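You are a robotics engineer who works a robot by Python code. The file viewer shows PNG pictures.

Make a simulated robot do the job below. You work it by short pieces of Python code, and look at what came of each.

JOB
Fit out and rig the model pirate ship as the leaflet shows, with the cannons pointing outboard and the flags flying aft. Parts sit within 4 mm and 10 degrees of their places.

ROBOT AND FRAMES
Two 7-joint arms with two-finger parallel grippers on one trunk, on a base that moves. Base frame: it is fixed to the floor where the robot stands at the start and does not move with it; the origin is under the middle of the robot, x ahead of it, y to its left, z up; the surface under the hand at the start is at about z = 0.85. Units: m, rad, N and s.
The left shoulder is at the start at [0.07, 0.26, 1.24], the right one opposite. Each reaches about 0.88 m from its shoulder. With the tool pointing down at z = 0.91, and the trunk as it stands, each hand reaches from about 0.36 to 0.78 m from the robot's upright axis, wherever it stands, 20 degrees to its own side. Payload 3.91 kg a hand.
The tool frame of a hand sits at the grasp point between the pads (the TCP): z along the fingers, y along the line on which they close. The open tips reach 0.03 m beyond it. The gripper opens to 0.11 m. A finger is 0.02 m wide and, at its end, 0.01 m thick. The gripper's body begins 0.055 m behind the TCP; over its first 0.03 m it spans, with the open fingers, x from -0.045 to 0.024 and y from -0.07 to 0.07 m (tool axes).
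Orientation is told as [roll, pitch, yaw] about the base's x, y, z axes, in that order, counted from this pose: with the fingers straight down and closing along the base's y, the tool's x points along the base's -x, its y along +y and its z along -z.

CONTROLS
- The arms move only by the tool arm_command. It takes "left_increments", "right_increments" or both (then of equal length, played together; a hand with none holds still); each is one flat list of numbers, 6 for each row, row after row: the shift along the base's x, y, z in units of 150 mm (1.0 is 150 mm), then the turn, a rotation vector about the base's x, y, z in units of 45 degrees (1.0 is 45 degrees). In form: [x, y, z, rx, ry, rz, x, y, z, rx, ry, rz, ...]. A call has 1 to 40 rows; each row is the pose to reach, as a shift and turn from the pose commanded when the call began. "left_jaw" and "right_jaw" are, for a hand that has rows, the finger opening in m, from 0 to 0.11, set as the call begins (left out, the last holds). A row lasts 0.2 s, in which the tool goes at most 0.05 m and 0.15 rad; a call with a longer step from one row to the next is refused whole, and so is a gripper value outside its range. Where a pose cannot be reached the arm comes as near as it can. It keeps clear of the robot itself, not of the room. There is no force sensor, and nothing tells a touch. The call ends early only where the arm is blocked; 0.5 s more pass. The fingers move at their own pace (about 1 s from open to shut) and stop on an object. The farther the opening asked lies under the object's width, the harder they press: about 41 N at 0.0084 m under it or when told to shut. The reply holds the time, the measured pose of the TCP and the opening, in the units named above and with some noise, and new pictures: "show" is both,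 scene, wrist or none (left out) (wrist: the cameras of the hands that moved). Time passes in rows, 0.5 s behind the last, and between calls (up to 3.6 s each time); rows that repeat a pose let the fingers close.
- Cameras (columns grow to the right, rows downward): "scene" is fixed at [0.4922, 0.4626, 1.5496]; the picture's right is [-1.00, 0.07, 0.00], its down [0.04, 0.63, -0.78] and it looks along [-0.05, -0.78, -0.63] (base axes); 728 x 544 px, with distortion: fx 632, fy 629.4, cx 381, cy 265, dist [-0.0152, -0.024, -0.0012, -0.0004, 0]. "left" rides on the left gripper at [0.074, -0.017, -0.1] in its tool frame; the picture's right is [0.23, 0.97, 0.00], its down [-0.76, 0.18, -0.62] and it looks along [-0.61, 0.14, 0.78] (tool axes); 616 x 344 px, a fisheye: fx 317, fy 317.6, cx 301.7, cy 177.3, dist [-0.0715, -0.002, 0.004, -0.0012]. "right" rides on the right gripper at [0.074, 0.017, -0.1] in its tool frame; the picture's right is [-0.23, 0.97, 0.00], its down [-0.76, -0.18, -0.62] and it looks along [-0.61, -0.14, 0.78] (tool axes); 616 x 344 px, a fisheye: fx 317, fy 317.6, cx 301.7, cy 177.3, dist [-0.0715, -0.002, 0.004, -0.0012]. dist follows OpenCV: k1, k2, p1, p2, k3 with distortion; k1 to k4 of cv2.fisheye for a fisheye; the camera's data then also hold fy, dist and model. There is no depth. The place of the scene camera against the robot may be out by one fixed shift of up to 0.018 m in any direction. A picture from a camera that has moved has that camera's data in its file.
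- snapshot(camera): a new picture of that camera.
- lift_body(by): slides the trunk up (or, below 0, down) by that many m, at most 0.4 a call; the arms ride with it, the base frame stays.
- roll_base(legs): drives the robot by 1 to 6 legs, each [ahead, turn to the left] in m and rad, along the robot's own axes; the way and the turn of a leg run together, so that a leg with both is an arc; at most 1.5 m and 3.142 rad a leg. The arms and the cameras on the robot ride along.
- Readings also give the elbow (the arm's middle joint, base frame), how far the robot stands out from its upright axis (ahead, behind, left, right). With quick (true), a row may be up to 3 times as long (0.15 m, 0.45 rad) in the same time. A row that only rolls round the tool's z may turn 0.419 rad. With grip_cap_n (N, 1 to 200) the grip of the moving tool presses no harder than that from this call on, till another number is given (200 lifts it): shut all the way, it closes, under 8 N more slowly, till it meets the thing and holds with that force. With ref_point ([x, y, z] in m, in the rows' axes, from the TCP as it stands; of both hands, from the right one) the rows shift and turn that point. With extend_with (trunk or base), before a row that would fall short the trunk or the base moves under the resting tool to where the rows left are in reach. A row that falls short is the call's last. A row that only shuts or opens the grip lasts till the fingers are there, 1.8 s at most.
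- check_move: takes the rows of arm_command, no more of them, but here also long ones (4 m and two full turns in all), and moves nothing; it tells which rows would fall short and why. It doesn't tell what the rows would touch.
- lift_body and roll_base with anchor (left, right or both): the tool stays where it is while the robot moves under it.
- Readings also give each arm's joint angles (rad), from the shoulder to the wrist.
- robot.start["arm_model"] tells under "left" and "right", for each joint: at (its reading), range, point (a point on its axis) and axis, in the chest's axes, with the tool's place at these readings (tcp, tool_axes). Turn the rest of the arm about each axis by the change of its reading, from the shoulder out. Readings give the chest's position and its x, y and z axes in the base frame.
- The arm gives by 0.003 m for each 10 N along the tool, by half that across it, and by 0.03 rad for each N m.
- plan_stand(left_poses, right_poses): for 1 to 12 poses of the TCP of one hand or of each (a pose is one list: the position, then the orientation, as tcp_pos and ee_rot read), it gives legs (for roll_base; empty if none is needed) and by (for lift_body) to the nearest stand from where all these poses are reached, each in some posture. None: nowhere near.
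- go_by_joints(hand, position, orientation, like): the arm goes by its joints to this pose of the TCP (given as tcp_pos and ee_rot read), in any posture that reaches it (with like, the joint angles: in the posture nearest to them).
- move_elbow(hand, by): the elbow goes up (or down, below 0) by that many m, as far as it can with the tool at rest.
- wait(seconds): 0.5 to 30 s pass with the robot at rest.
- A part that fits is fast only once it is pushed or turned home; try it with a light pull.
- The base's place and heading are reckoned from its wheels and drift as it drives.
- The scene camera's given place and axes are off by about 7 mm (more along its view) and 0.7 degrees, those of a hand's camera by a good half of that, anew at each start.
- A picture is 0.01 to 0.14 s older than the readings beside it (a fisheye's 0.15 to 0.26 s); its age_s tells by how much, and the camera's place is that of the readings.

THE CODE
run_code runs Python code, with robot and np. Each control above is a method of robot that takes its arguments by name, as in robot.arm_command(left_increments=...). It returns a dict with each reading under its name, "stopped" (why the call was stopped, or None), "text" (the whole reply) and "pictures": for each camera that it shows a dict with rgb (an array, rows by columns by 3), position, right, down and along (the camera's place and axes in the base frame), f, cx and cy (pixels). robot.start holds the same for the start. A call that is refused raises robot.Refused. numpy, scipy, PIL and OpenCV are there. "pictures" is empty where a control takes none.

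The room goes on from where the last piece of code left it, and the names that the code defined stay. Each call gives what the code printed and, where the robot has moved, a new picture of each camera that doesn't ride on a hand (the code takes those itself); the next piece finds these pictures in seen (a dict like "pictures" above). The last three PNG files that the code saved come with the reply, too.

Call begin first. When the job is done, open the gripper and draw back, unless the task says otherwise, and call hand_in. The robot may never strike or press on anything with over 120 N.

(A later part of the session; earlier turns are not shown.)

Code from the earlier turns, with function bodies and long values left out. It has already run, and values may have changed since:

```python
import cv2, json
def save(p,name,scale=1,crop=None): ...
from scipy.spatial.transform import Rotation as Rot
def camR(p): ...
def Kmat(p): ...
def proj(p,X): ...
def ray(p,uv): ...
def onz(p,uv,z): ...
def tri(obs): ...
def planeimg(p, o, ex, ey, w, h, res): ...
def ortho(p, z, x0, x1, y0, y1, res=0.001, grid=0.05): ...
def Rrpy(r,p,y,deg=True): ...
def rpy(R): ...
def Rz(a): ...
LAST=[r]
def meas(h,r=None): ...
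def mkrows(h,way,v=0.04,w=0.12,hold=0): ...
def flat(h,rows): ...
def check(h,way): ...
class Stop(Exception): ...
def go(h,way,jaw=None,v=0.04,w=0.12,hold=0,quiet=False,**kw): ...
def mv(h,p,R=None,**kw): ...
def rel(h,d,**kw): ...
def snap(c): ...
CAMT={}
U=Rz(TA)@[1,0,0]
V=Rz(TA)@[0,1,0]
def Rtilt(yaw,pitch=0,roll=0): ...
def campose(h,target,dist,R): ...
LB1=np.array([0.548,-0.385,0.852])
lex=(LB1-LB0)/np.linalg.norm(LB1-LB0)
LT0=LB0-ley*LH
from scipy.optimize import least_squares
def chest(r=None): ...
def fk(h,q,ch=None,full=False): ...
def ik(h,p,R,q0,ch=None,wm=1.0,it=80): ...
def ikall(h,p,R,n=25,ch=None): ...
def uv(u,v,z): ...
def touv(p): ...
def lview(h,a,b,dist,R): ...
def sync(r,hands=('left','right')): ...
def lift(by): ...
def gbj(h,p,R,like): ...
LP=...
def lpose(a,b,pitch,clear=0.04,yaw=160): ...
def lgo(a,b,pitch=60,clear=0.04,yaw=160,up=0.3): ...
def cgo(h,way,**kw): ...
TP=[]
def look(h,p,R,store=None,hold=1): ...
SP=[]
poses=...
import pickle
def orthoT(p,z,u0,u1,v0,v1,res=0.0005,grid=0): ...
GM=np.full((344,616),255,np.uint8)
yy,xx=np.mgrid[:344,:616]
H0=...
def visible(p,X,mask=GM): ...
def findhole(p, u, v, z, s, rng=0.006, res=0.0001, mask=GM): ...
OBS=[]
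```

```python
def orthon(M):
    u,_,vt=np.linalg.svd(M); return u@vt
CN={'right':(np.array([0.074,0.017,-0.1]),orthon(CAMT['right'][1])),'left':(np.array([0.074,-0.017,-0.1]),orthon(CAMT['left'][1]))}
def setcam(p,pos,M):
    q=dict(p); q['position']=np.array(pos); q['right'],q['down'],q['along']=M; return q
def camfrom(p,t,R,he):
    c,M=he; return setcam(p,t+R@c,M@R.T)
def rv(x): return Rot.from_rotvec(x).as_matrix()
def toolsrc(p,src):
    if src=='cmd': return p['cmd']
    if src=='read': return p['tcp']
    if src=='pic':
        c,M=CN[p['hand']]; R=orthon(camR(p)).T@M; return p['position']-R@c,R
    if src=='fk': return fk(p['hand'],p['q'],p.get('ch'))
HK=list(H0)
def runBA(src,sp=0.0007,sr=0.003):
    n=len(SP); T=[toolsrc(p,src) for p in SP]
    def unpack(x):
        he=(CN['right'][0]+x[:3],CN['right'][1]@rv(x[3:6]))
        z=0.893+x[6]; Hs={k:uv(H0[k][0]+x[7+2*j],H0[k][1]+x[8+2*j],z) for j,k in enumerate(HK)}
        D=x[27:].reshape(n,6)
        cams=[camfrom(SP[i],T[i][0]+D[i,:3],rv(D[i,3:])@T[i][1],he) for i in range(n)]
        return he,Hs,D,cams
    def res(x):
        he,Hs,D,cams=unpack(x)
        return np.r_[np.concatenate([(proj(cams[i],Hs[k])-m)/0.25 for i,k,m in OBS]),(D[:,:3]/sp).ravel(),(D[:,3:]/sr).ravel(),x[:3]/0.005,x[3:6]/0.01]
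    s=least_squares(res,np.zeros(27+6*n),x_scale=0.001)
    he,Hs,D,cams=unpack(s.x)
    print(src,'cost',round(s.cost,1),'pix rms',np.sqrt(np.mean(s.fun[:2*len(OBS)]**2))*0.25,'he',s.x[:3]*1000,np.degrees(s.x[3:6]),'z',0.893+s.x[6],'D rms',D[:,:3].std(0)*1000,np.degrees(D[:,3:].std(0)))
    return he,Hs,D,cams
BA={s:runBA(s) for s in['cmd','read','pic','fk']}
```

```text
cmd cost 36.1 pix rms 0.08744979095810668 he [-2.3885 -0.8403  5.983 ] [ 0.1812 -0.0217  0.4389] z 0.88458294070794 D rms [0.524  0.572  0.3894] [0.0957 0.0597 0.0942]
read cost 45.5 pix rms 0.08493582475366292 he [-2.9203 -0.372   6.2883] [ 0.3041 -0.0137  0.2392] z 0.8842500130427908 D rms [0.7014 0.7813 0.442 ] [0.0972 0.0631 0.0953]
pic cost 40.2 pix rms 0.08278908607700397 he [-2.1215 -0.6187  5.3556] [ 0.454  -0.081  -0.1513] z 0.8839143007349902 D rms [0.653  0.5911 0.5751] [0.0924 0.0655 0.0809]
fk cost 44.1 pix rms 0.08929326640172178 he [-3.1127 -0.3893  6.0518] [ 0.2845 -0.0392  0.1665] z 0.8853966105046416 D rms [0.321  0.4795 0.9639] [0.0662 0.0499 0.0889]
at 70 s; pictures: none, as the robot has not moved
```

```python
he,HS,D,cams=BA['cmd']; HE={'right':he,'left':CN['left']}
ZD=HS['main'][2]
for k in HK: print(k,touv(HS[k]))
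print(np.c_[D[:,:3]*1000,np.degrees(D[:,3:])].round(2))
MU0,MU1,MV0,MV1,MR=0.42,0.565,-0.11,0.32,0.0002
def gridT(z,u0,u1,v0,v1,res):
    w=int(round((v1-v0)/res))+1;h=int(round((u1-u0)/res))+1
    A,B=np.meshgrid(np.arange(w)*res,np.arange(h)*res)
    return uv(u1,v1,z)-A[...,None]*V-B[...,None]*U
MG=gridT(ZD,MU0,MU1,MV0,MV1,MR)
acc=np.zeros(MG.shape);ws=np.zeros(MG.shape[:2])
GMs=cv2.GaussianBlur(cv2.erode(GM,np.ones((15,15),np.uint8),borderValue=0).astype(np.float32)/255,(0,0),4)*(GM>0)
for c in cams:
    m=proj(c,MG).astype(np.float32)
    im=cv2.remap(c['rgb'],m[...,0],m[...,1],cv2.INTER_CUBIC); k=cv2.remap(GMs,m[...,0],m[...,1],cv2.INTER_LINEAR)
    d=np.linalg.norm(MG-c['position'],axis=-1); w=k*((c['position'][2]-ZD)/d**3)**2
    acc+=im*w[...,None]; ws+=w
MOS=(acc/(ws[...,None]+1e-9)).astype(np.uint8)
save(MOS,'a',0.7)
FP=[]
for j in [0.11,0.07,0.03,0.0]:
    r=rel('right',[0,0,0],jaw=j,hold=5); FP.append(snap('right'))
save(np.vstack([np.hstack([FP[0]['rgb'],FP[1]['rgb']]),np.hstack([FP[2]['rgb'],FP[3]['rgb']])]),'b',1.3)
```

```text
cabin [0.4907 0.274  0.8846]
main [0.4917 0.137  0.8846]
grate [0.492  0.0544 0.8846]
fore [ 0.4927 -0.0247  0.8846]
p1 [0.5316 0.1926 0.8846]
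p2 [0.5323 0.0849 0.8846]
p3 [0.5327 0.0243 0.8846]
s1 [0.4508 0.1922 0.8846]
s2 [0.4516 0.0845 0.8846]
s3 [0.452  0.0237 0.8846]
[[-0.51  1.1   0.27 -0.18  0.06 -0.18]
 [ 0.7   0.03 -0.13 -0.15  0.01 -0.17]
 [-0.61  0.14  0.55  0.12 -0.02  0.06]
 [ 1.25 -0.12 -0.44 -0.06 -0.06 -0.  ]
 [ 0.24 -0.62  0.4   0.03 -0.06 -0.07]
 [-0.01  0.36 -0.57  0.17 -0.06  0.01]
 [-0.08  0.71 -0.29  0.06  0.01  0.05]
 [-0.14  0.32  0.05  0.02  0.08 -0.04]
 [ 1.19  0.49 -0.92  0.1  -0.13  0.06]
 [ 0.06 -0.72 -0.22 -0.01 -0.01  0.09]
 [-0.26 -1.27  0.58 -0.2   0.01 -0.07]
 [-0.18 -0.54 -0.24  0.06 -0.   -0.12]
 [-0.12 -0.49  0.13 -0.05 -0.04 -0.01]
 [-0.5   0.23  0.25  0.03  0.08  0.06]
 [-0.38  0.52 -0.07 -0.04  0.13  0.19]
 [-0.29  0.36  0.44  0.   -0.03  0.02]
 [ 0.05 -0.07  0.14 -0.01 -0.03  0.06]
 [-0.4  -0.41  0.07 -0.02  0.03  0.1 ]]
right t 71.1 pos [ 0.4705 -0.0894  0.9997] err mm [-1.2  2.2 -0.3] deg [ 0.2 -0.1  0.2] jaw 0.1102
right t 72.9 pos [ 0.4703 -0.0904  0.9997] err mm [-1.4  1.2 -0.3] deg [ 0.2 -0.1  0.2] jaw 0.07
right t 74.7 pos [ 0.4703 -0.0925  0.9982] err mm [-1.4 -0.9 -1.8] deg [ 0.2 -0.1  0.2] jaw 0.0301
right t 76.5 pos [ 0.4709 -0.0914  0.9992] err mm [-0.8  0.2 -0.8] deg [ 0.2 -0.1  0.2] jaw 0.0
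at 77 s; pictures: scene, a.png, b.png
```

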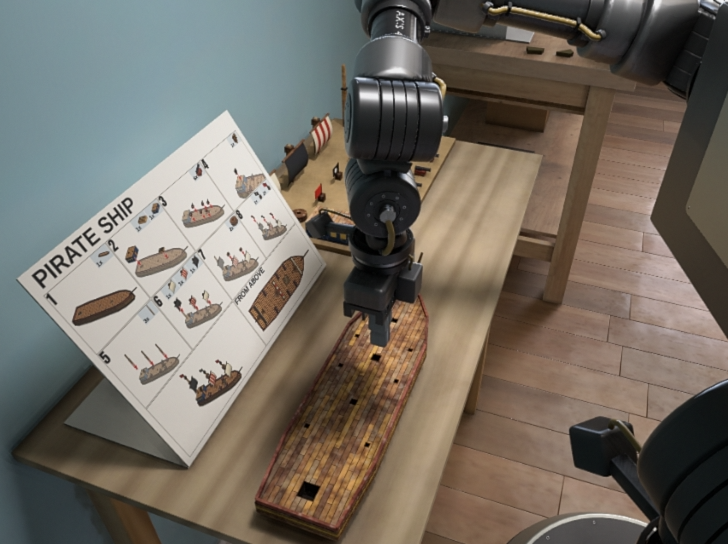

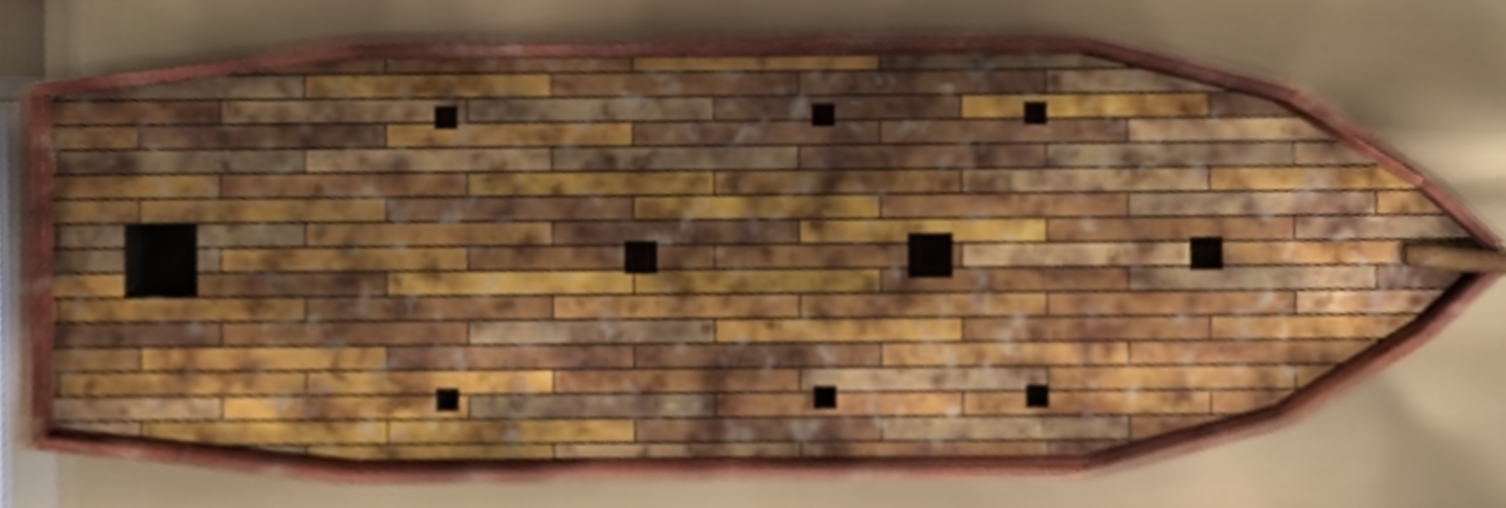

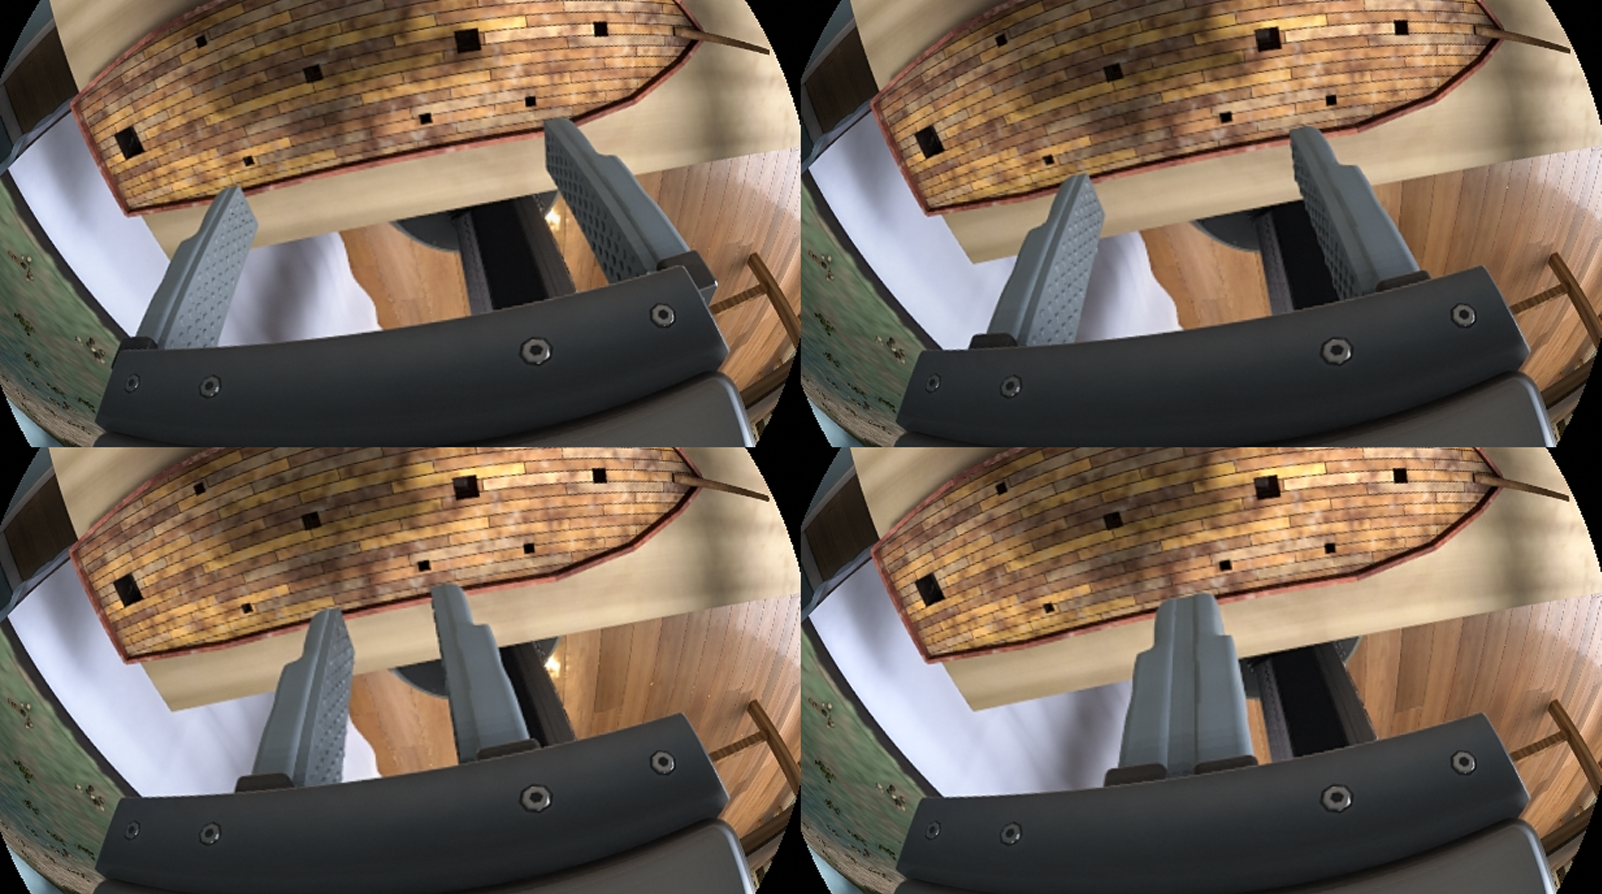

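```python
def cal(p,t=None,R=None):
    if t is None: t,R=p['cmd']
    q=camfrom(p,t,R,HE[p['hand']]); q['tool']=(np.array(t),np.array(R)); return q
def toolcam(p): return camfrom(p,np.zeros(3),np.eye(3),HE[p['hand']])
def hp(im,s=15):
    g=np.log(im.astype(np.float32).mean(-1)+12); g=cv2.GaussianBlur(g,(0,0),2); return g-cv2.GaussianBlur(g,(0,0),s)
MH=hp(MOS)
DECK=np.array([(0.440,0.300),(0.434,0.22),(0.436,0.012),(0.452,-0.04),(0.487,-0.085),(0.497,-0.085),(0.533,-0.04),(0.547,0.012),(0.546,0.22),(0.538,0.300)])
DM=np.zeros(MOS.shape[:2],np.uint8); cv2.fillPoly(DM,[np.c_[(MV1-DECK[:,1])/MR,(MU1-DECK[:,0])/MR].astype(np.int32)],255)
def locate(p,verbose=True,S0=(25,6),thr=0.72):
    t,R=[x.copy() for x in p['cmd']]; t0,Ri=t.copy(),R.copy(); hw=40; x=np.zeros(6)
    for S in S0:
        c=cal(p,t,R); m=proj(c,MG).astype(np.float32)
        im=cv2.remap(p['rgb'],m[...,0],m[...,1],cv2.INTER_CUBIC); g=hp(im)
        X=[];Y=[];W=[]
        for r_ in range(hw+S,g.shape[0]-hw-S,35):
            for c_ in range(hw+S,g.shape[1]-hw-S,40):
                if DM[r_-hw:r_+hw,c_-hw:c_+hw].min()==0: continue
                mm=m[[r_-hw,r_-hw,r_+hw,r_+hw],[c_-hw,c_+hw,c_-hw,c_+hw]]
                if mm[:,1].min()<1 or mm[:,1].max()>270 or np.hypot(mm[:,0]-302,mm[:,1]-177).max()>295: continue
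                cc=cv2.matchTemplate(g[r_-hw-S:r_+hw+S+1,c_-hw-S:c_+hw+S+1],MH[r_-hw:r_+hw+1,c_-hw:c_+hw+1],cv2.TM_CCOEFF_NORMED)
                _,sc,_,(a,b)=cv2.minMaxLoc(cc)
                if sc<thr or a in(0,2*S) or b in(0,2*S): continue
                da=0.5*(cc[b,a-1]-cc[b,a+1])/(cc[b,a-1]-2*sc+cc[b,a+1]-1e-9); db=0.5*(cc[b-1,a]-cc[b+1,a])/(cc[b-1,a]-2*sc+cc[b+1,a]-1e-9)
                P=MG[r_,c_]; X.append(P); Y.append(proj(c,P-V*(a+da-S)*MR-U*(b+db-S)*MR))
        if len(X)<6:
            print('locate: few',len(X)); return None
        X=np.array(X);Y=np.array(Y)
        def res(x): return np.r_[((proj(cal(p,t0+x[:3],rv(x[3:])@Ri),X)-Y)/0.3).ravel(),x[:3]/0.004,x[3:]/0.004]
        s=least_squares(res,x,x_scale=0.001,loss='cauchy'); x=s.x
        t,R=t0+x[:3],rv(x[3:])@Ri
    e=np.abs(s.fun[:-6])*0.3
    if verbose: print('locate n',len(X),'med px %.2f'%np.median(e),'d(uvz) mm',np.round(touv(x[:3])*1000,2),'rot(uvz) deg',np.round(np.degrees(touv(x[3:])),2))
    return cal(p,t,R)
for p in FP: locate(p)
def draw(c,segs,scale=4,crop=None,col=(0,255,0),im=None):
    if im is None:
        im=c['rgb']
        if crop: im=im[crop[1]:crop[3],crop[0]:crop[2]]
        im=cv2.resize(im,None,fx=scale,fy=scale,interpolation=cv2.INTER_CUBIC)
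    o=np.array(crop[:2]) if crop else np.zeros(2)
    for s in segs:
        s=np.array(s,float); pts=np.concatenate([np.linspace(s[i],s[i+1],6) for i in range(len(s)-1)])
        m=((proj(c,pts)-o+0.5)*scale-0.5)
        cv2.polylines(im,[np.round(m*8).astype(np.int32)],False,col,1,cv2.LINE_AA,3)
    return im
def fingers(j): return [[[0.01,s*j/2,-0.03],[0.01,s*j/2,0.03],[-0.01,s*j/2,0.03],[-0.01,s*j/2,-0.03]] for s in(-1,1)]
save(np.vstack([draw(toolcam(FP[i]),fingers(FP[i]['jaw']),4,(140,80,480,200)) for i in(0,1,2)]),'a')
```

```text
locate n 462 med px 0.04 d(uvz) mm [-0.28 -0.35  0.06] rot(uvz) deg [0.01 0.1  0.14]
locate n 456 med px 0.04 d(uvz) mm [-1.14 -0.42 -0.06] rot(uvz) deg [0.   0.11 0.14]
locate n 462 med px 0.04 d(uvz) mm [-0.73 -1.19 -0.21] rot(uvz) deg [-0.    0.09  0.14]
locate n 461 med px 0.04 d(uvz) mm [-0.51 -0.85  0.46] rot(uvz) deg [-0.    0.1   0.13]
at 77 s; pictures: a.png
```

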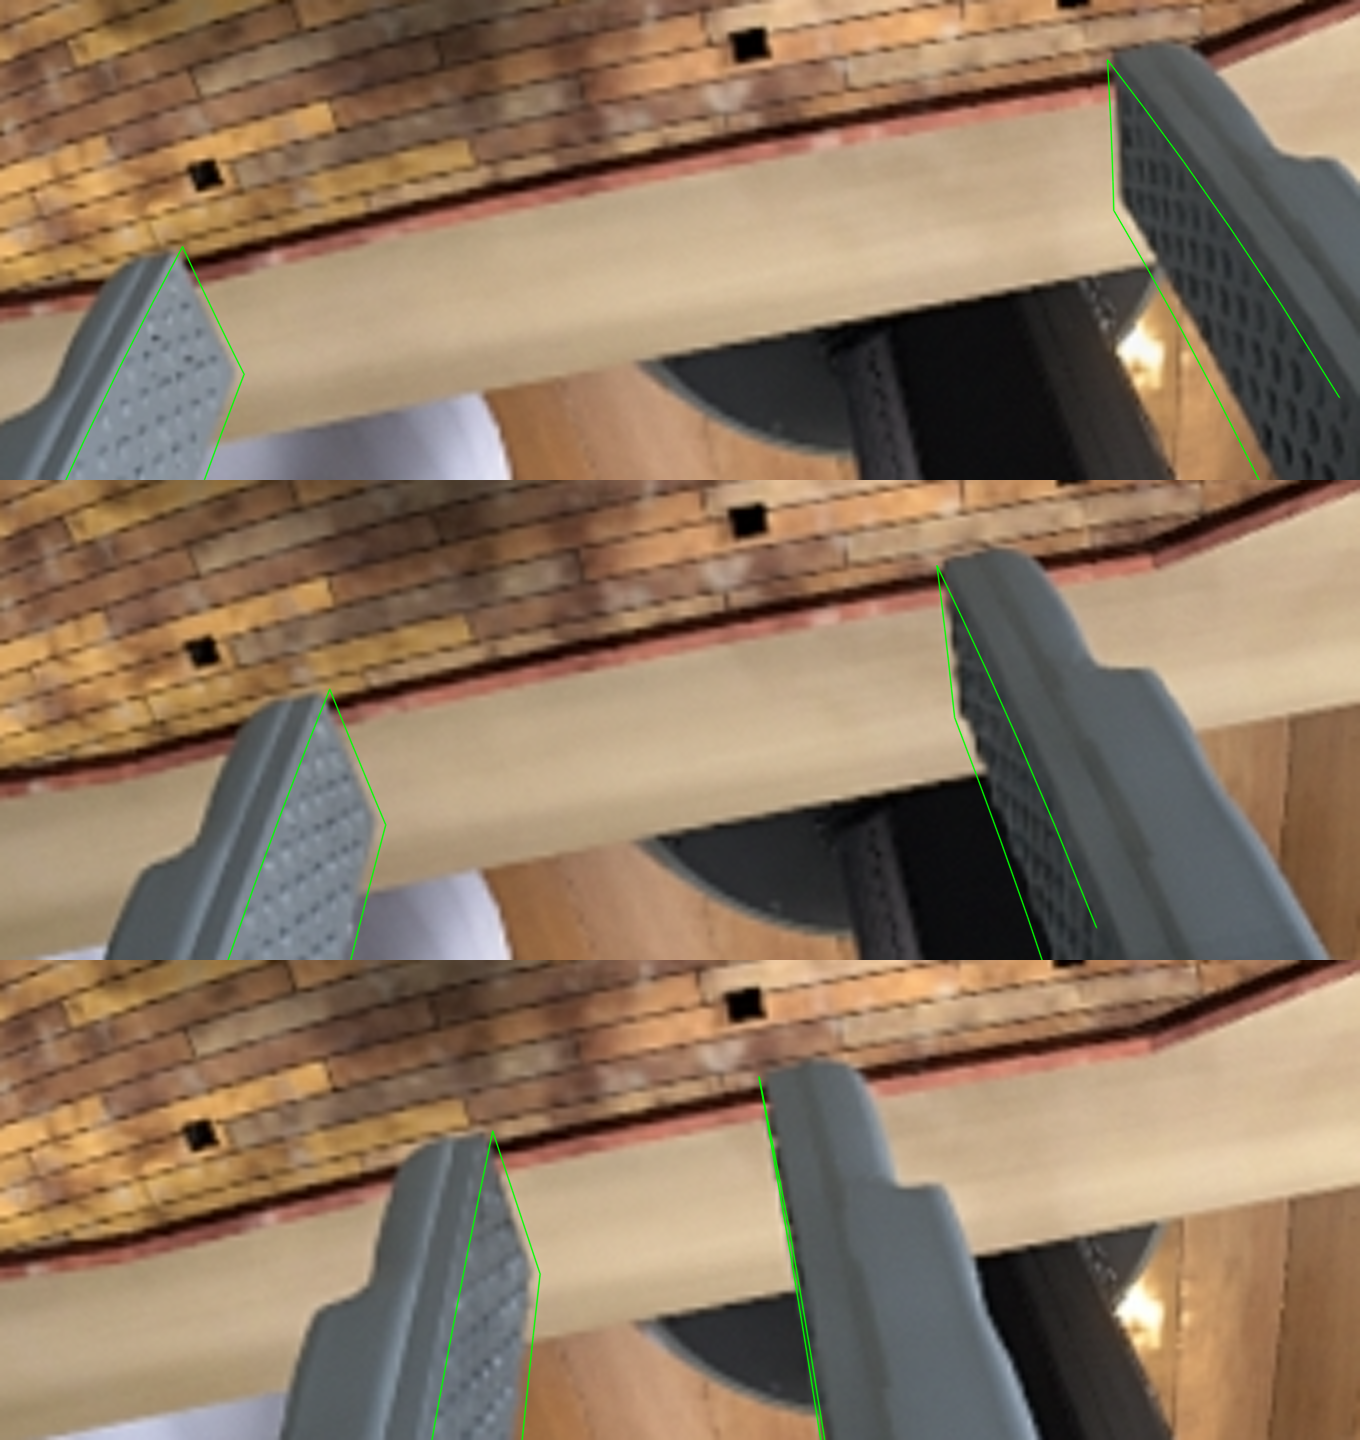

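```python
def wait(s=0.5):
    r=robot.wait(seconds=s); LAST[0]=r; return r
for k in range(2):
    wait(1); print('wait',end=' '); locate(snap('right'),S0=(12,))
for k in range(4):
    rel('right',[0,0,0],quiet=True); print('zero',end=' '); locate(snap('right'),S0=(12,))
for k in range(4):
    rel('right',[0,0,-0.002],quiet=True); print('down',end=' '); locate(snap('right'),S0=(12,))
wait(1); print('wait',end=' '); locate(snap('right'),S0=(12,))
for k in range(3):
    rel('right',[0,0,-0.005],quiet=True,v=0.001,hold=3); print('slow',end=' '); locate(snap('right'),S0=(12,))
```

```text
wait locate n 446 med px 0.04 d(uvz) mm [-0.52 -0.85  0.47] rot(uvz) deg [-0.01  0.08  0.13]
wait locate n 446 med px 0.04 d(uvz) mm [-0.52 -0.84  0.47] rot(uvz) deg [-0.01  0.08  0.13]
zero locate n 446 med px 0.04 d(uvz) mm [-0.53 -0.84  0.47] rot(uvz) deg [-0.01  0.08  0.13]
zero locate n 446 med px 0.04 d(uvz) mm [-0.5  -0.85  0.47] rot(uvz) deg [-0.01  0.1   0.13]
zero locate n 446 med px 0.04 d(uvz) mm [-0.52 -0.84  0.47] rot(uvz) deg [-0.01  0.09  0.13]
zero locate n 446 med px 0.04 d(uvz) mm [-0.49 -0.86  0.48] rot(uvz) deg [-0.01  0.1   0.13]
down locate n 446 med px 0.04 d(uvz) mm [-0.39 -0.63  0.35] rot(uvz) deg [-0.01  0.11  0.13]
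down locate n 446 med px 0.04 d(uvz) mm [-0.44 -0.32  1.36] rot(uvz) deg [-0.01  0.06  0.14]
down locate n 448 med px 0.04 d(uvz) mm [-0.3  -0.03  1.83] rot(uvz) deg [-0.02  0.11  0.15]
down locate n 449 med px 0.03 d(uvz) mm [ 0.08 -0.73  1.08] rot(uvz) deg [-0.02  0.16  0.13]
wait locate n 449 med px 0.03 d(uvz) mm [-0.07  0.14  0.26] rot(uvz) deg [-0.01  0.12  0.14]
slow locate n 450 med px 0.04 d(uvz) mm [-0.31 -0.4   0.21] rot(uvz) deg [-0.02  0.07  0.14]
slow locate n 452 med px 0.04 d(uvz) mm [0.04 0.17 1.06] rot(uvz) deg [0.   0.08 0.14]
slow locate n 450 med px 0.04 d(uvz) mm [-0.44 -0.53 -0.1 ] rot(uvz) deg [-0.02  0.08  0.13]
at 88 s; pictures: scene
```

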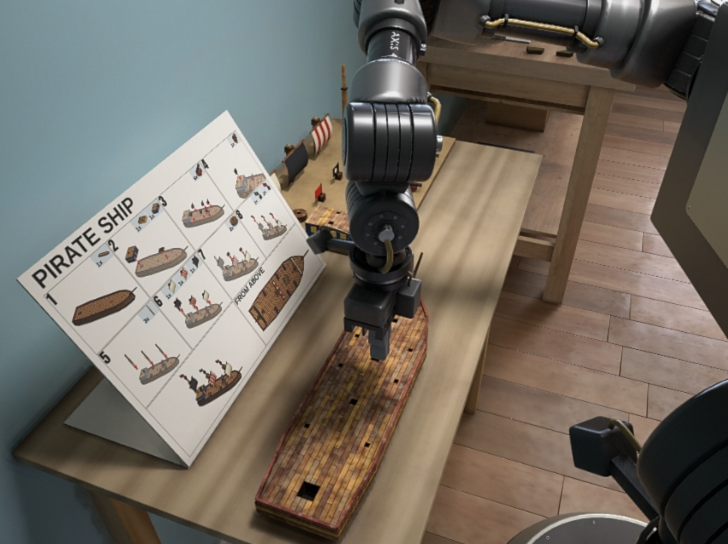

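```python
cgo('right',[(uv(0.5,-0.1,1.04),Rtilt(157,10))],jaw=0.11)
look('right',uv(0.62,-0.27,1.0),Rtilt(157,25),TP)
look('right',uv(0.66,-0.28,0.99),Rtilt(112,0),TP)
look('right',uv(0.68,-0.29,0.98),Rtilt(67,0),TP)
for i in range(3): save(TP[-3+i],'abc'[i],2)
```

```text
right t 90.5 pos [ 0.419  -0.2856  1.0373] err mm [-2.2  1.8 -2.7] deg [ 0.2 -0.   0.4] jaw 0.11
right t 93.0 pos [ 0.4672 -0.49    0.9998] err mm [ 2.   0.8 -0.2] deg [-0.  -0.3  0.5] jaw 0.11
   q [1.937, 1.257, -2.14, 2.112, -1.162, -0.429, -0.393]
right t 96.0 pos [ 0.4964 -0.5153  0.9893] err mm [-1.7  0.3 -0.7] deg [ 0.  -0.2  0. ] jaw 0.11
   q [1.869, 1.054, -2.112, 1.569, -1.29, 0.141, 0.112]
right t 98.0 pos [ 0.5129 -0.5322  0.9782] err mm [ 0.3  0.4 -1.8] deg [0.1 0.  0. ] jaw 0.11
   q [1.768, 1.037, -2.004, 1.424, -1.325, 0.136, 0.787]
at 98 s; pictures: scene, a.png, b.png, c.png
```

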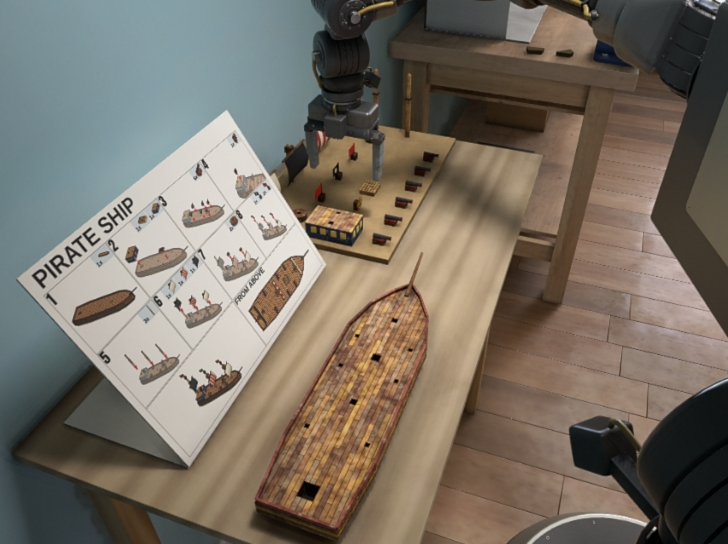

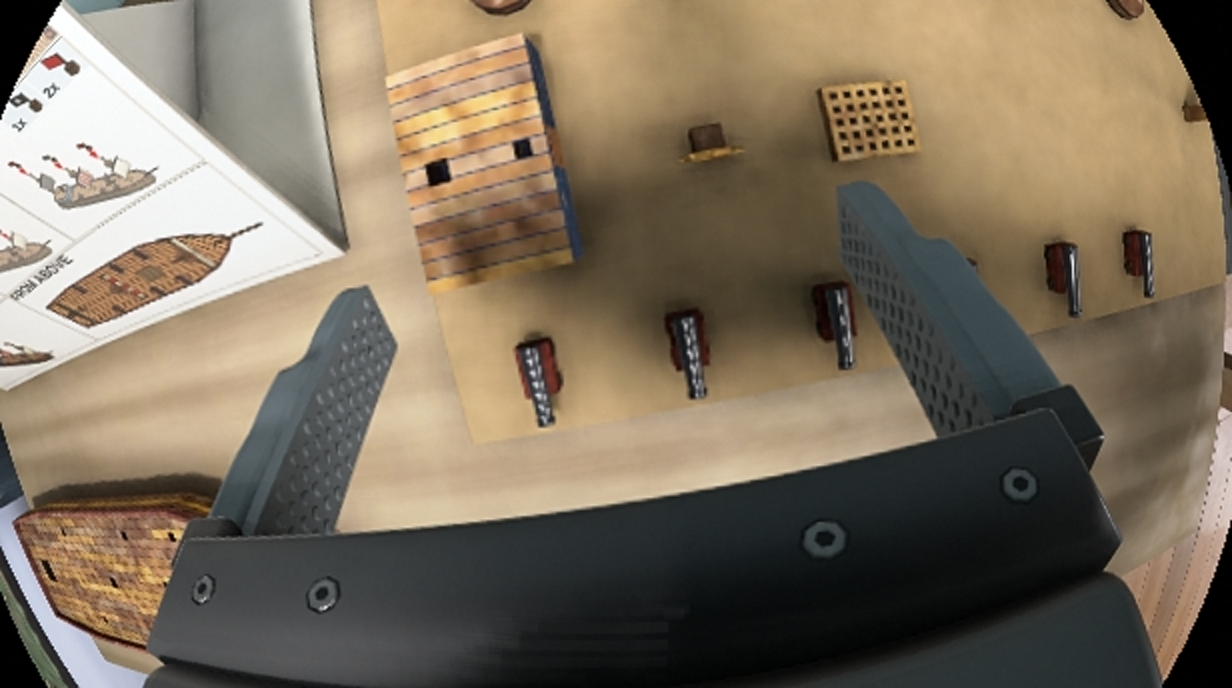

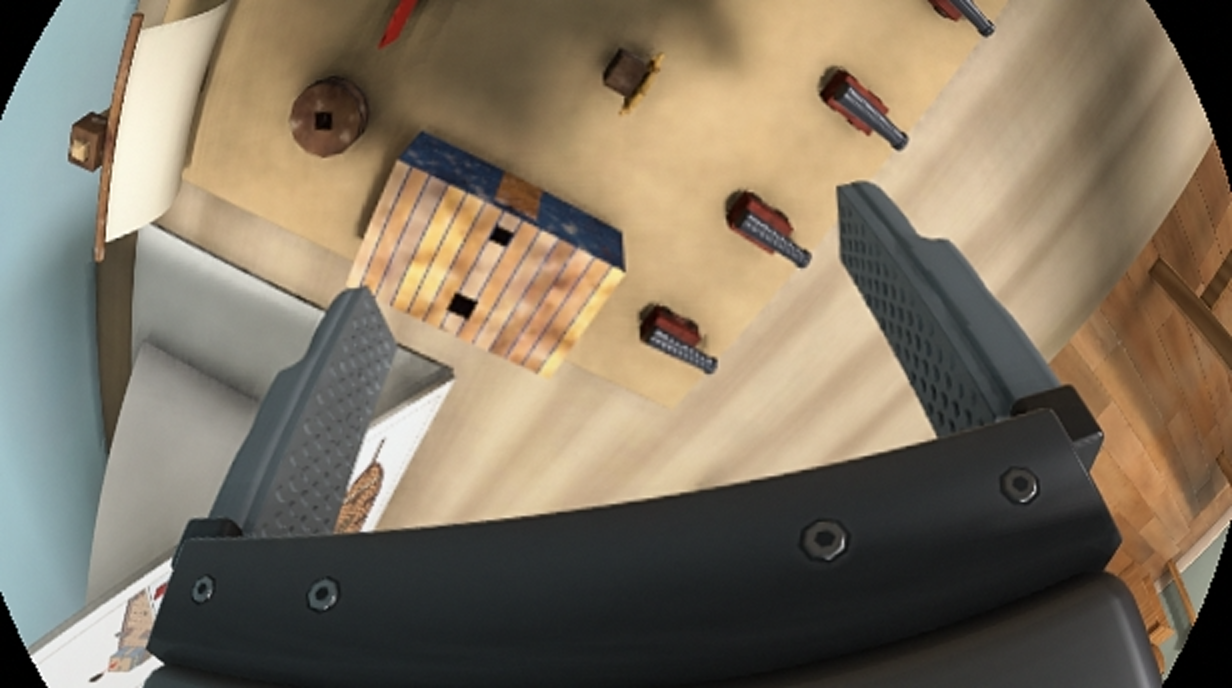

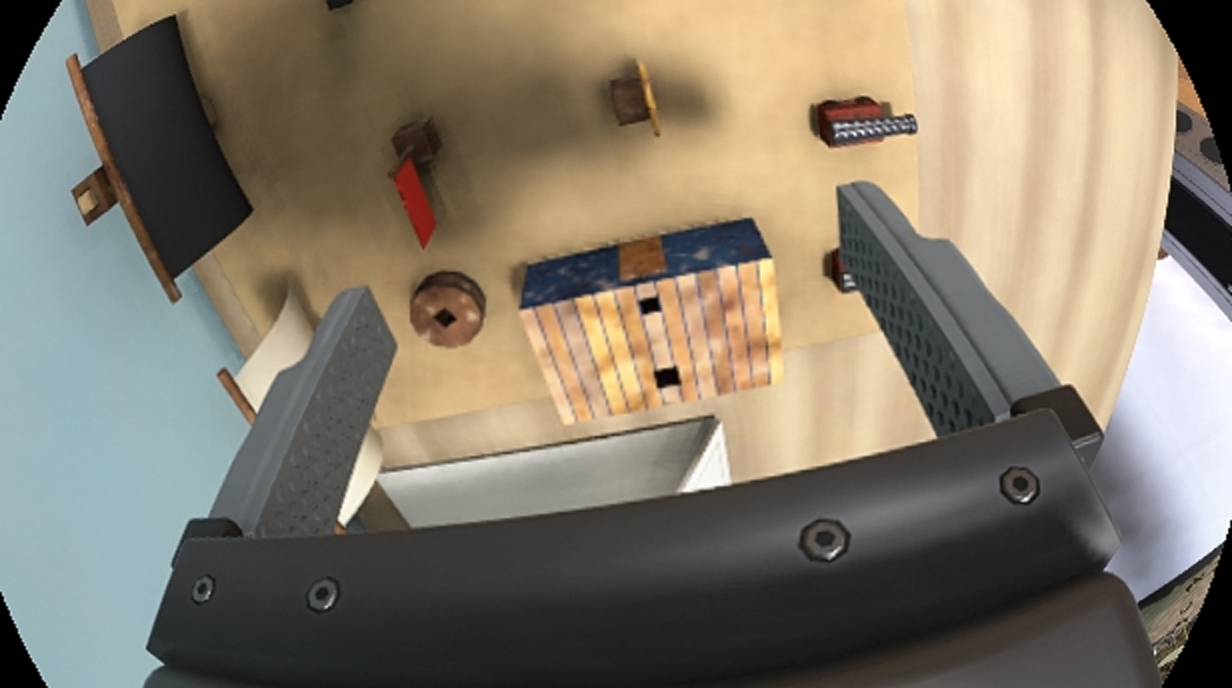

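```python
TC=[cal(p) for p in TP]
def T2(name,obs,cams=None):
    cams=cams or TC
    X,e=tri([(cams[i],(np.array(m)+0.5)/2-0.5) for i,m in obs]); print(name,touv(X),e); return X
T2('masthole',[(0,(380,57)),(5,(438,172)),(6,(462,305)),(7,(667,377))])
T2('wheelhole',[(0,(447,34)),(1,(396,324)),(5,(523,148)),(6,(501,236)),(7,(650,304))])
T2('roof +u -v',[(5,(524,34)),(6,(398,161)),(7,(521,308))])
T2('roof -u -v',[(5,(575,261)),(6,(626,272)),(7,(772,257))])
T2('roof -u +v',[(5,(431,293)),(6,(548,377)),(7,(782,382))])
T2('roof +u +v',[(5,(386,77)),(1,(303,262)),(7,(566,425))])
T2('base +u -v',[(6,(422,131)),(7,(528,266)),(1,(414,231))])
T2('base -u -v',[(6,(620,232)),(7,(753,219)),(1,(454,387))])
T2('leaflet corner',[(5,(347,250)),(6,(454,372)),(7,(719,418)),(0,(313,129))])
T2('tray corner',[(5,(474,444)),(6,(673,409)),(0,(420,277))])
T2('nest1',[(1,(378,170)),(2,(424,429)),(4,(374,278)),(6,(324,120)),(7,(445,317))])
T2('nest2',[(1,(996,93)),(3,(696,62)),(4,(1067,218))])
T2('wheel top',[(1,(535,304)),(4,(523,461)),(5,(706,137)),(6,(623,72)),(7,(626,101))])
T2('grate a',[(1,(632,252)),(3,(556,373)),(4,(648,407)),(5,(820,88))])
T2('grate c',[(1,(721,301)),(3,(552,460)),(5,(920,150))])
T2('cream sleeve',[(1,(280,33)),(2,(340,276)),(3,(176,418)),(4,(292,93)),(6,(81,148))])
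T2('black sleeve',[(2,(595,227)),(3,(270,246)),(7,(88,201))])
T2('striped sleeve',[(2,(886,185)),(3,(423,45))])
print(touv(LB1),touv(LT0+lex*0.42))
save(np.hstack([orthoT(TC[i],0.893,0.62,0.76,-0.26,-0.17,0.0002,0.01) for i in(5,6,7)]),'a')
```

```text
masthole [ 0.6741 -0.2086  0.8956] [[0.8, -0.4], [-1.8, -0.1], [1.2, 0.4], [-0.6, -0.3]]
wheelhole [ 0.6747 -0.2412  0.895 ] [[-0.1, -0.7], [1.1, 0.6], [-2.1, -0.2], [1.3, -0.0], [-0.7, 0.1]]
roof +u -v [ 0.7173 -0.2508  0.8972] [[-1.5, -1.0], [2.5, -0.6], [-0.6, 0.3]]
roof -u -v [ 0.6312 -0.2521  0.8963] [[-1.1, -0.6], [1.5, 0.1], [-0.5, -0.2]]
roof -u +v [ 0.631 -0.197  0.897] [[-1.0, -0.5], [1.4, 0.2], [-0.6, -0.2]]
roof +u +v [ 0.7166 -0.1964  0.8984] [[-1.1, -0.5], [0.2, 1.4], [-1.3, -0.9]]
base +u -v [ 0.7186 -0.2484  0.8639] [[0.1, 0.6], [-0.2, -0.2], [0.1, -0.2]]
base -u -v [ 0.6301 -0.2465  0.8564] [[-0.1, 0.5], [-0.6, -0.5], [0.0, 0.2]]
leaflet corner [ 0.6563 -0.1431  0.8562] [[-0.8, 0.4], [1.1, 0.4], [-1.2, -0.2], [0.3, -0.2]]
tray corner [ 0.5597 -0.1858  0.8646] [[-0.6, -0.4], [0.7, -0.1], [-0.0, 0.0]]
nest1 [ 0.7548 -0.2396  0.8742] [[0.4, -0.3], [-0.7, 0.3], [0.9, -0.0], [-0.2, 0.7], [-0.2, 0.1]]
nest2 [ 0.7418 -0.574   0.8697] [[-0.6, -0.5], [-2.0, -0.9], [1.7, 2.8]]
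wheel top [ 0.6678 -0.307   0.8761] [[0.4, 0.9], [1.4, -1.0], [-1.6, -1.3], [1.0, 0.6], [0.5, 0.5]]
grate a [ 0.6852 -0.3663  0.8259] [[9.2, -5.8], [-11.8, 11.9], [15.3, 2.2], [-4.9, 2.4]]
grate c [ 0.6537 -0.382   0.9155] [[-11.4, 9.8], [3.3, -7.7], [4.7, -6.0]]
cream sleeve [ 0.8283 -0.226   0.9351] [[-0.5, -0.7], [-1.9, 1.2], [-1.0, 0.9], [3.3, -1.0], [1.5, -1.2]]
black sleeve [ 0.8281 -0.3541  0.9395] [[0.3, -0.0], [-1.5, 0.4], [0.8, -2.2]]
striped sleeve [ 0.8328 -0.4817  0.935 ] [[-0.7, 1.0], [-0.1, -1.1]]
[ 0.6549 -0.1403  0.852 ] [ 0.7951 -0.137   1.126 ]
at 98 s; pictures: a.png
```

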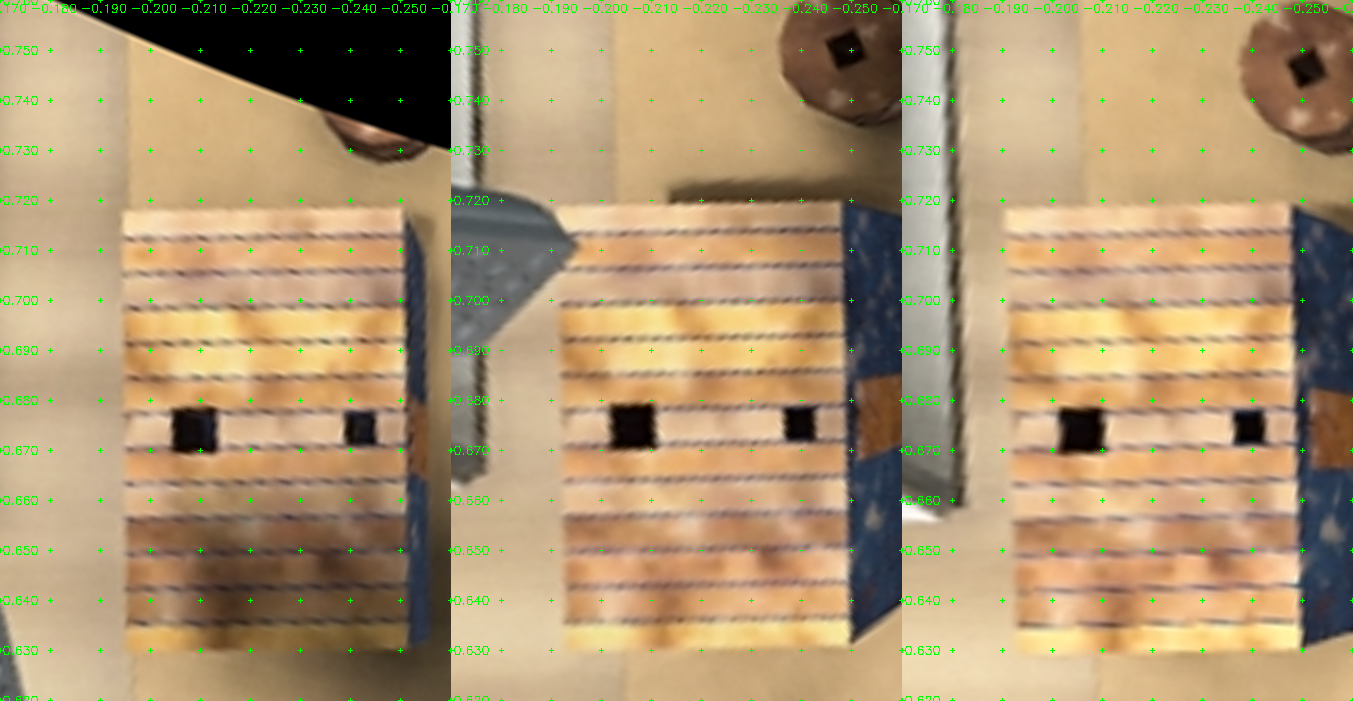

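```python
def Rd(yaw): return Rtilt(yaw,0)
look('right',uv(0.6745,-0.2235,0.94),Rd(67.6),TP)
c=cal(TP[-1]); TC.append(c)
for z in [0.894,0.895,0.896]:
    a=findhole(c,0.6745,-0.2086,z,0.009,mask=None); b=findhole(c,0.6745,-0.241,z,0.0062,mask=None); print(z,a,b)
save(c,'a',2); save(orthoT(c,0.895,0.61,0.77,-0.27,-0.17,0.00015,0.01),'b')
```

```text
right t 99.1 pos [ 0.5329 -0.4685  0.9409] err mm [-0.7  0.8  0.9] deg [ 0.   0.2 -0.2] jaw 0.11
   q [1.66, 0.918, -1.986, 1.461, -1.234, 0.091, 0.939]
0.894 (0.67565, -0.20865, 0.948273241519928) (0.67625, -0.24125, 0.8597644567489624)
0.895 (0.67555, -0.20925, 0.9446744322776794) (0.67615, -0.24165, 0.8671256303787231)
0.896 (0.6753499999999999, -0.20995, 0.9413684010505676) (0.67605, -0.24205, 0.8734468817710876)
at 99 s; pictures: scene, a.png, b.png
```

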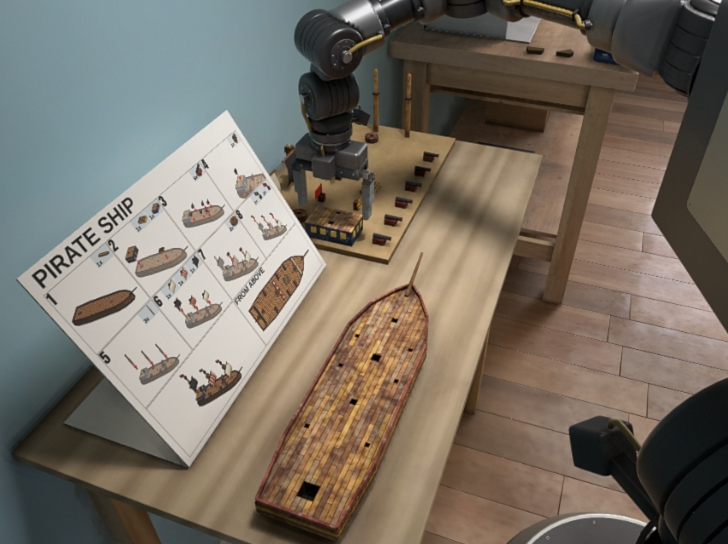

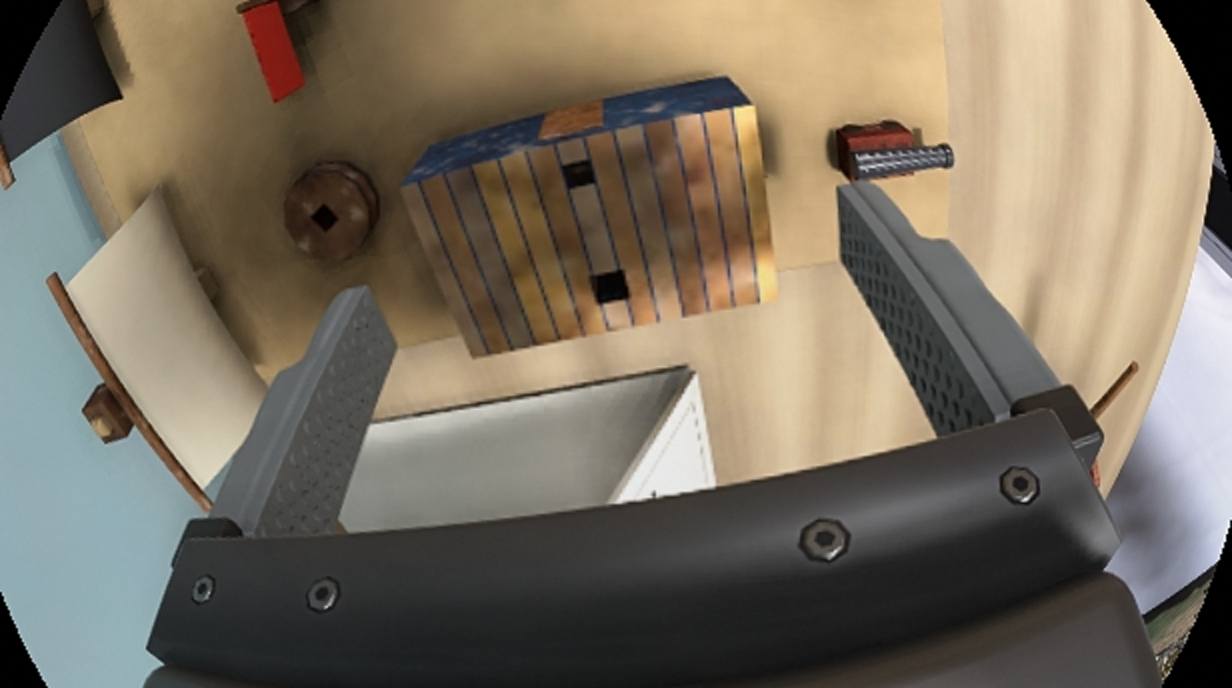

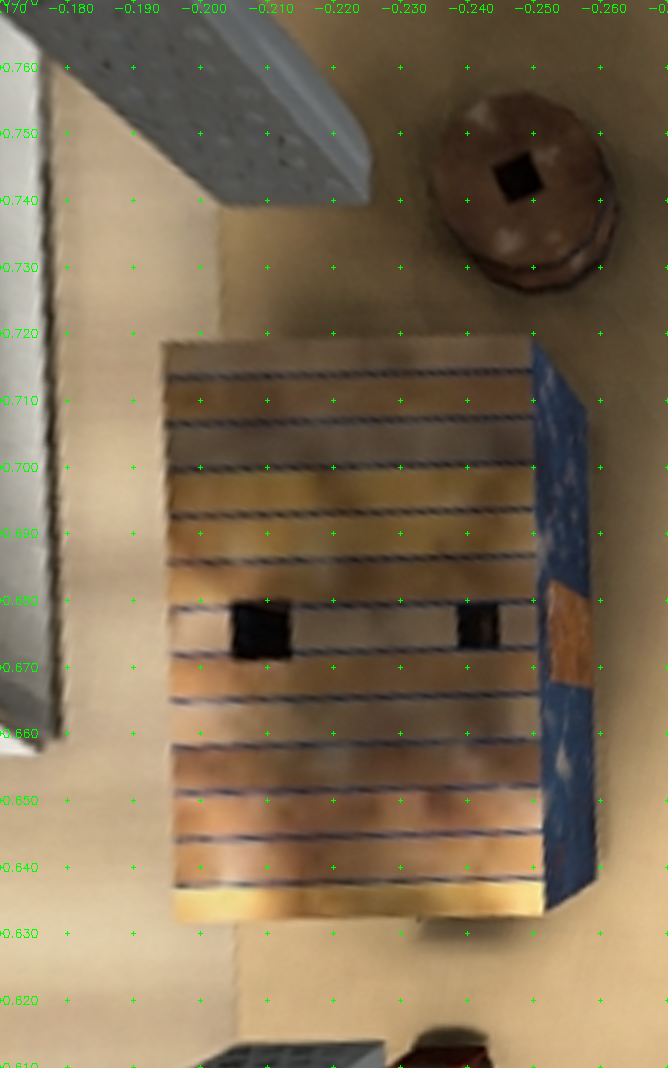

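```python
cgo('right',[(uv(0.6752,-0.2229,0.935),Rd(68.1))],jaw=0.102,hold=2)
cgo('right',[(uv(0.6752,-0.2229,0.909),None)],v=0.01,hold=1)
A=cal(snap('right'))
r=rel('right',[0,0,0],jaw=0.0,grip_cap_n=40)
wait(0.5)
B=cal(snap('right')); print(LAST[0]['right_gripper_width'])
save(np.vstack([A['rgb'],B['rgb']]),'a',2)
save(np.hstack([orthoT(c,0.895,0.62,0.73,-0.27,-0.18,0.00015,0.01) for c in(A,B)]),'b')
```

```text
right t 99.8 pos [ 0.5343 -0.4689  0.9364] err mm [-0.1  0.1  1.4] deg [-0.1  0.2  0.3] jaw 0.1021
right t 100.8 pos [ 0.5349 -0.4674  0.9074] err mm [ 0.5  1.6 -1.6] deg [-0.1  0.2  0.3] jaw 0.1021
right t 101.9 pos [ 0.5347 -0.4675  0.9075] err mm [ 0.3  1.5 -1.5] deg [-0.1  0.   0.3] jaw 0.0874
0.0874
at 102 s; pictures: scene, a.png, b.png
```

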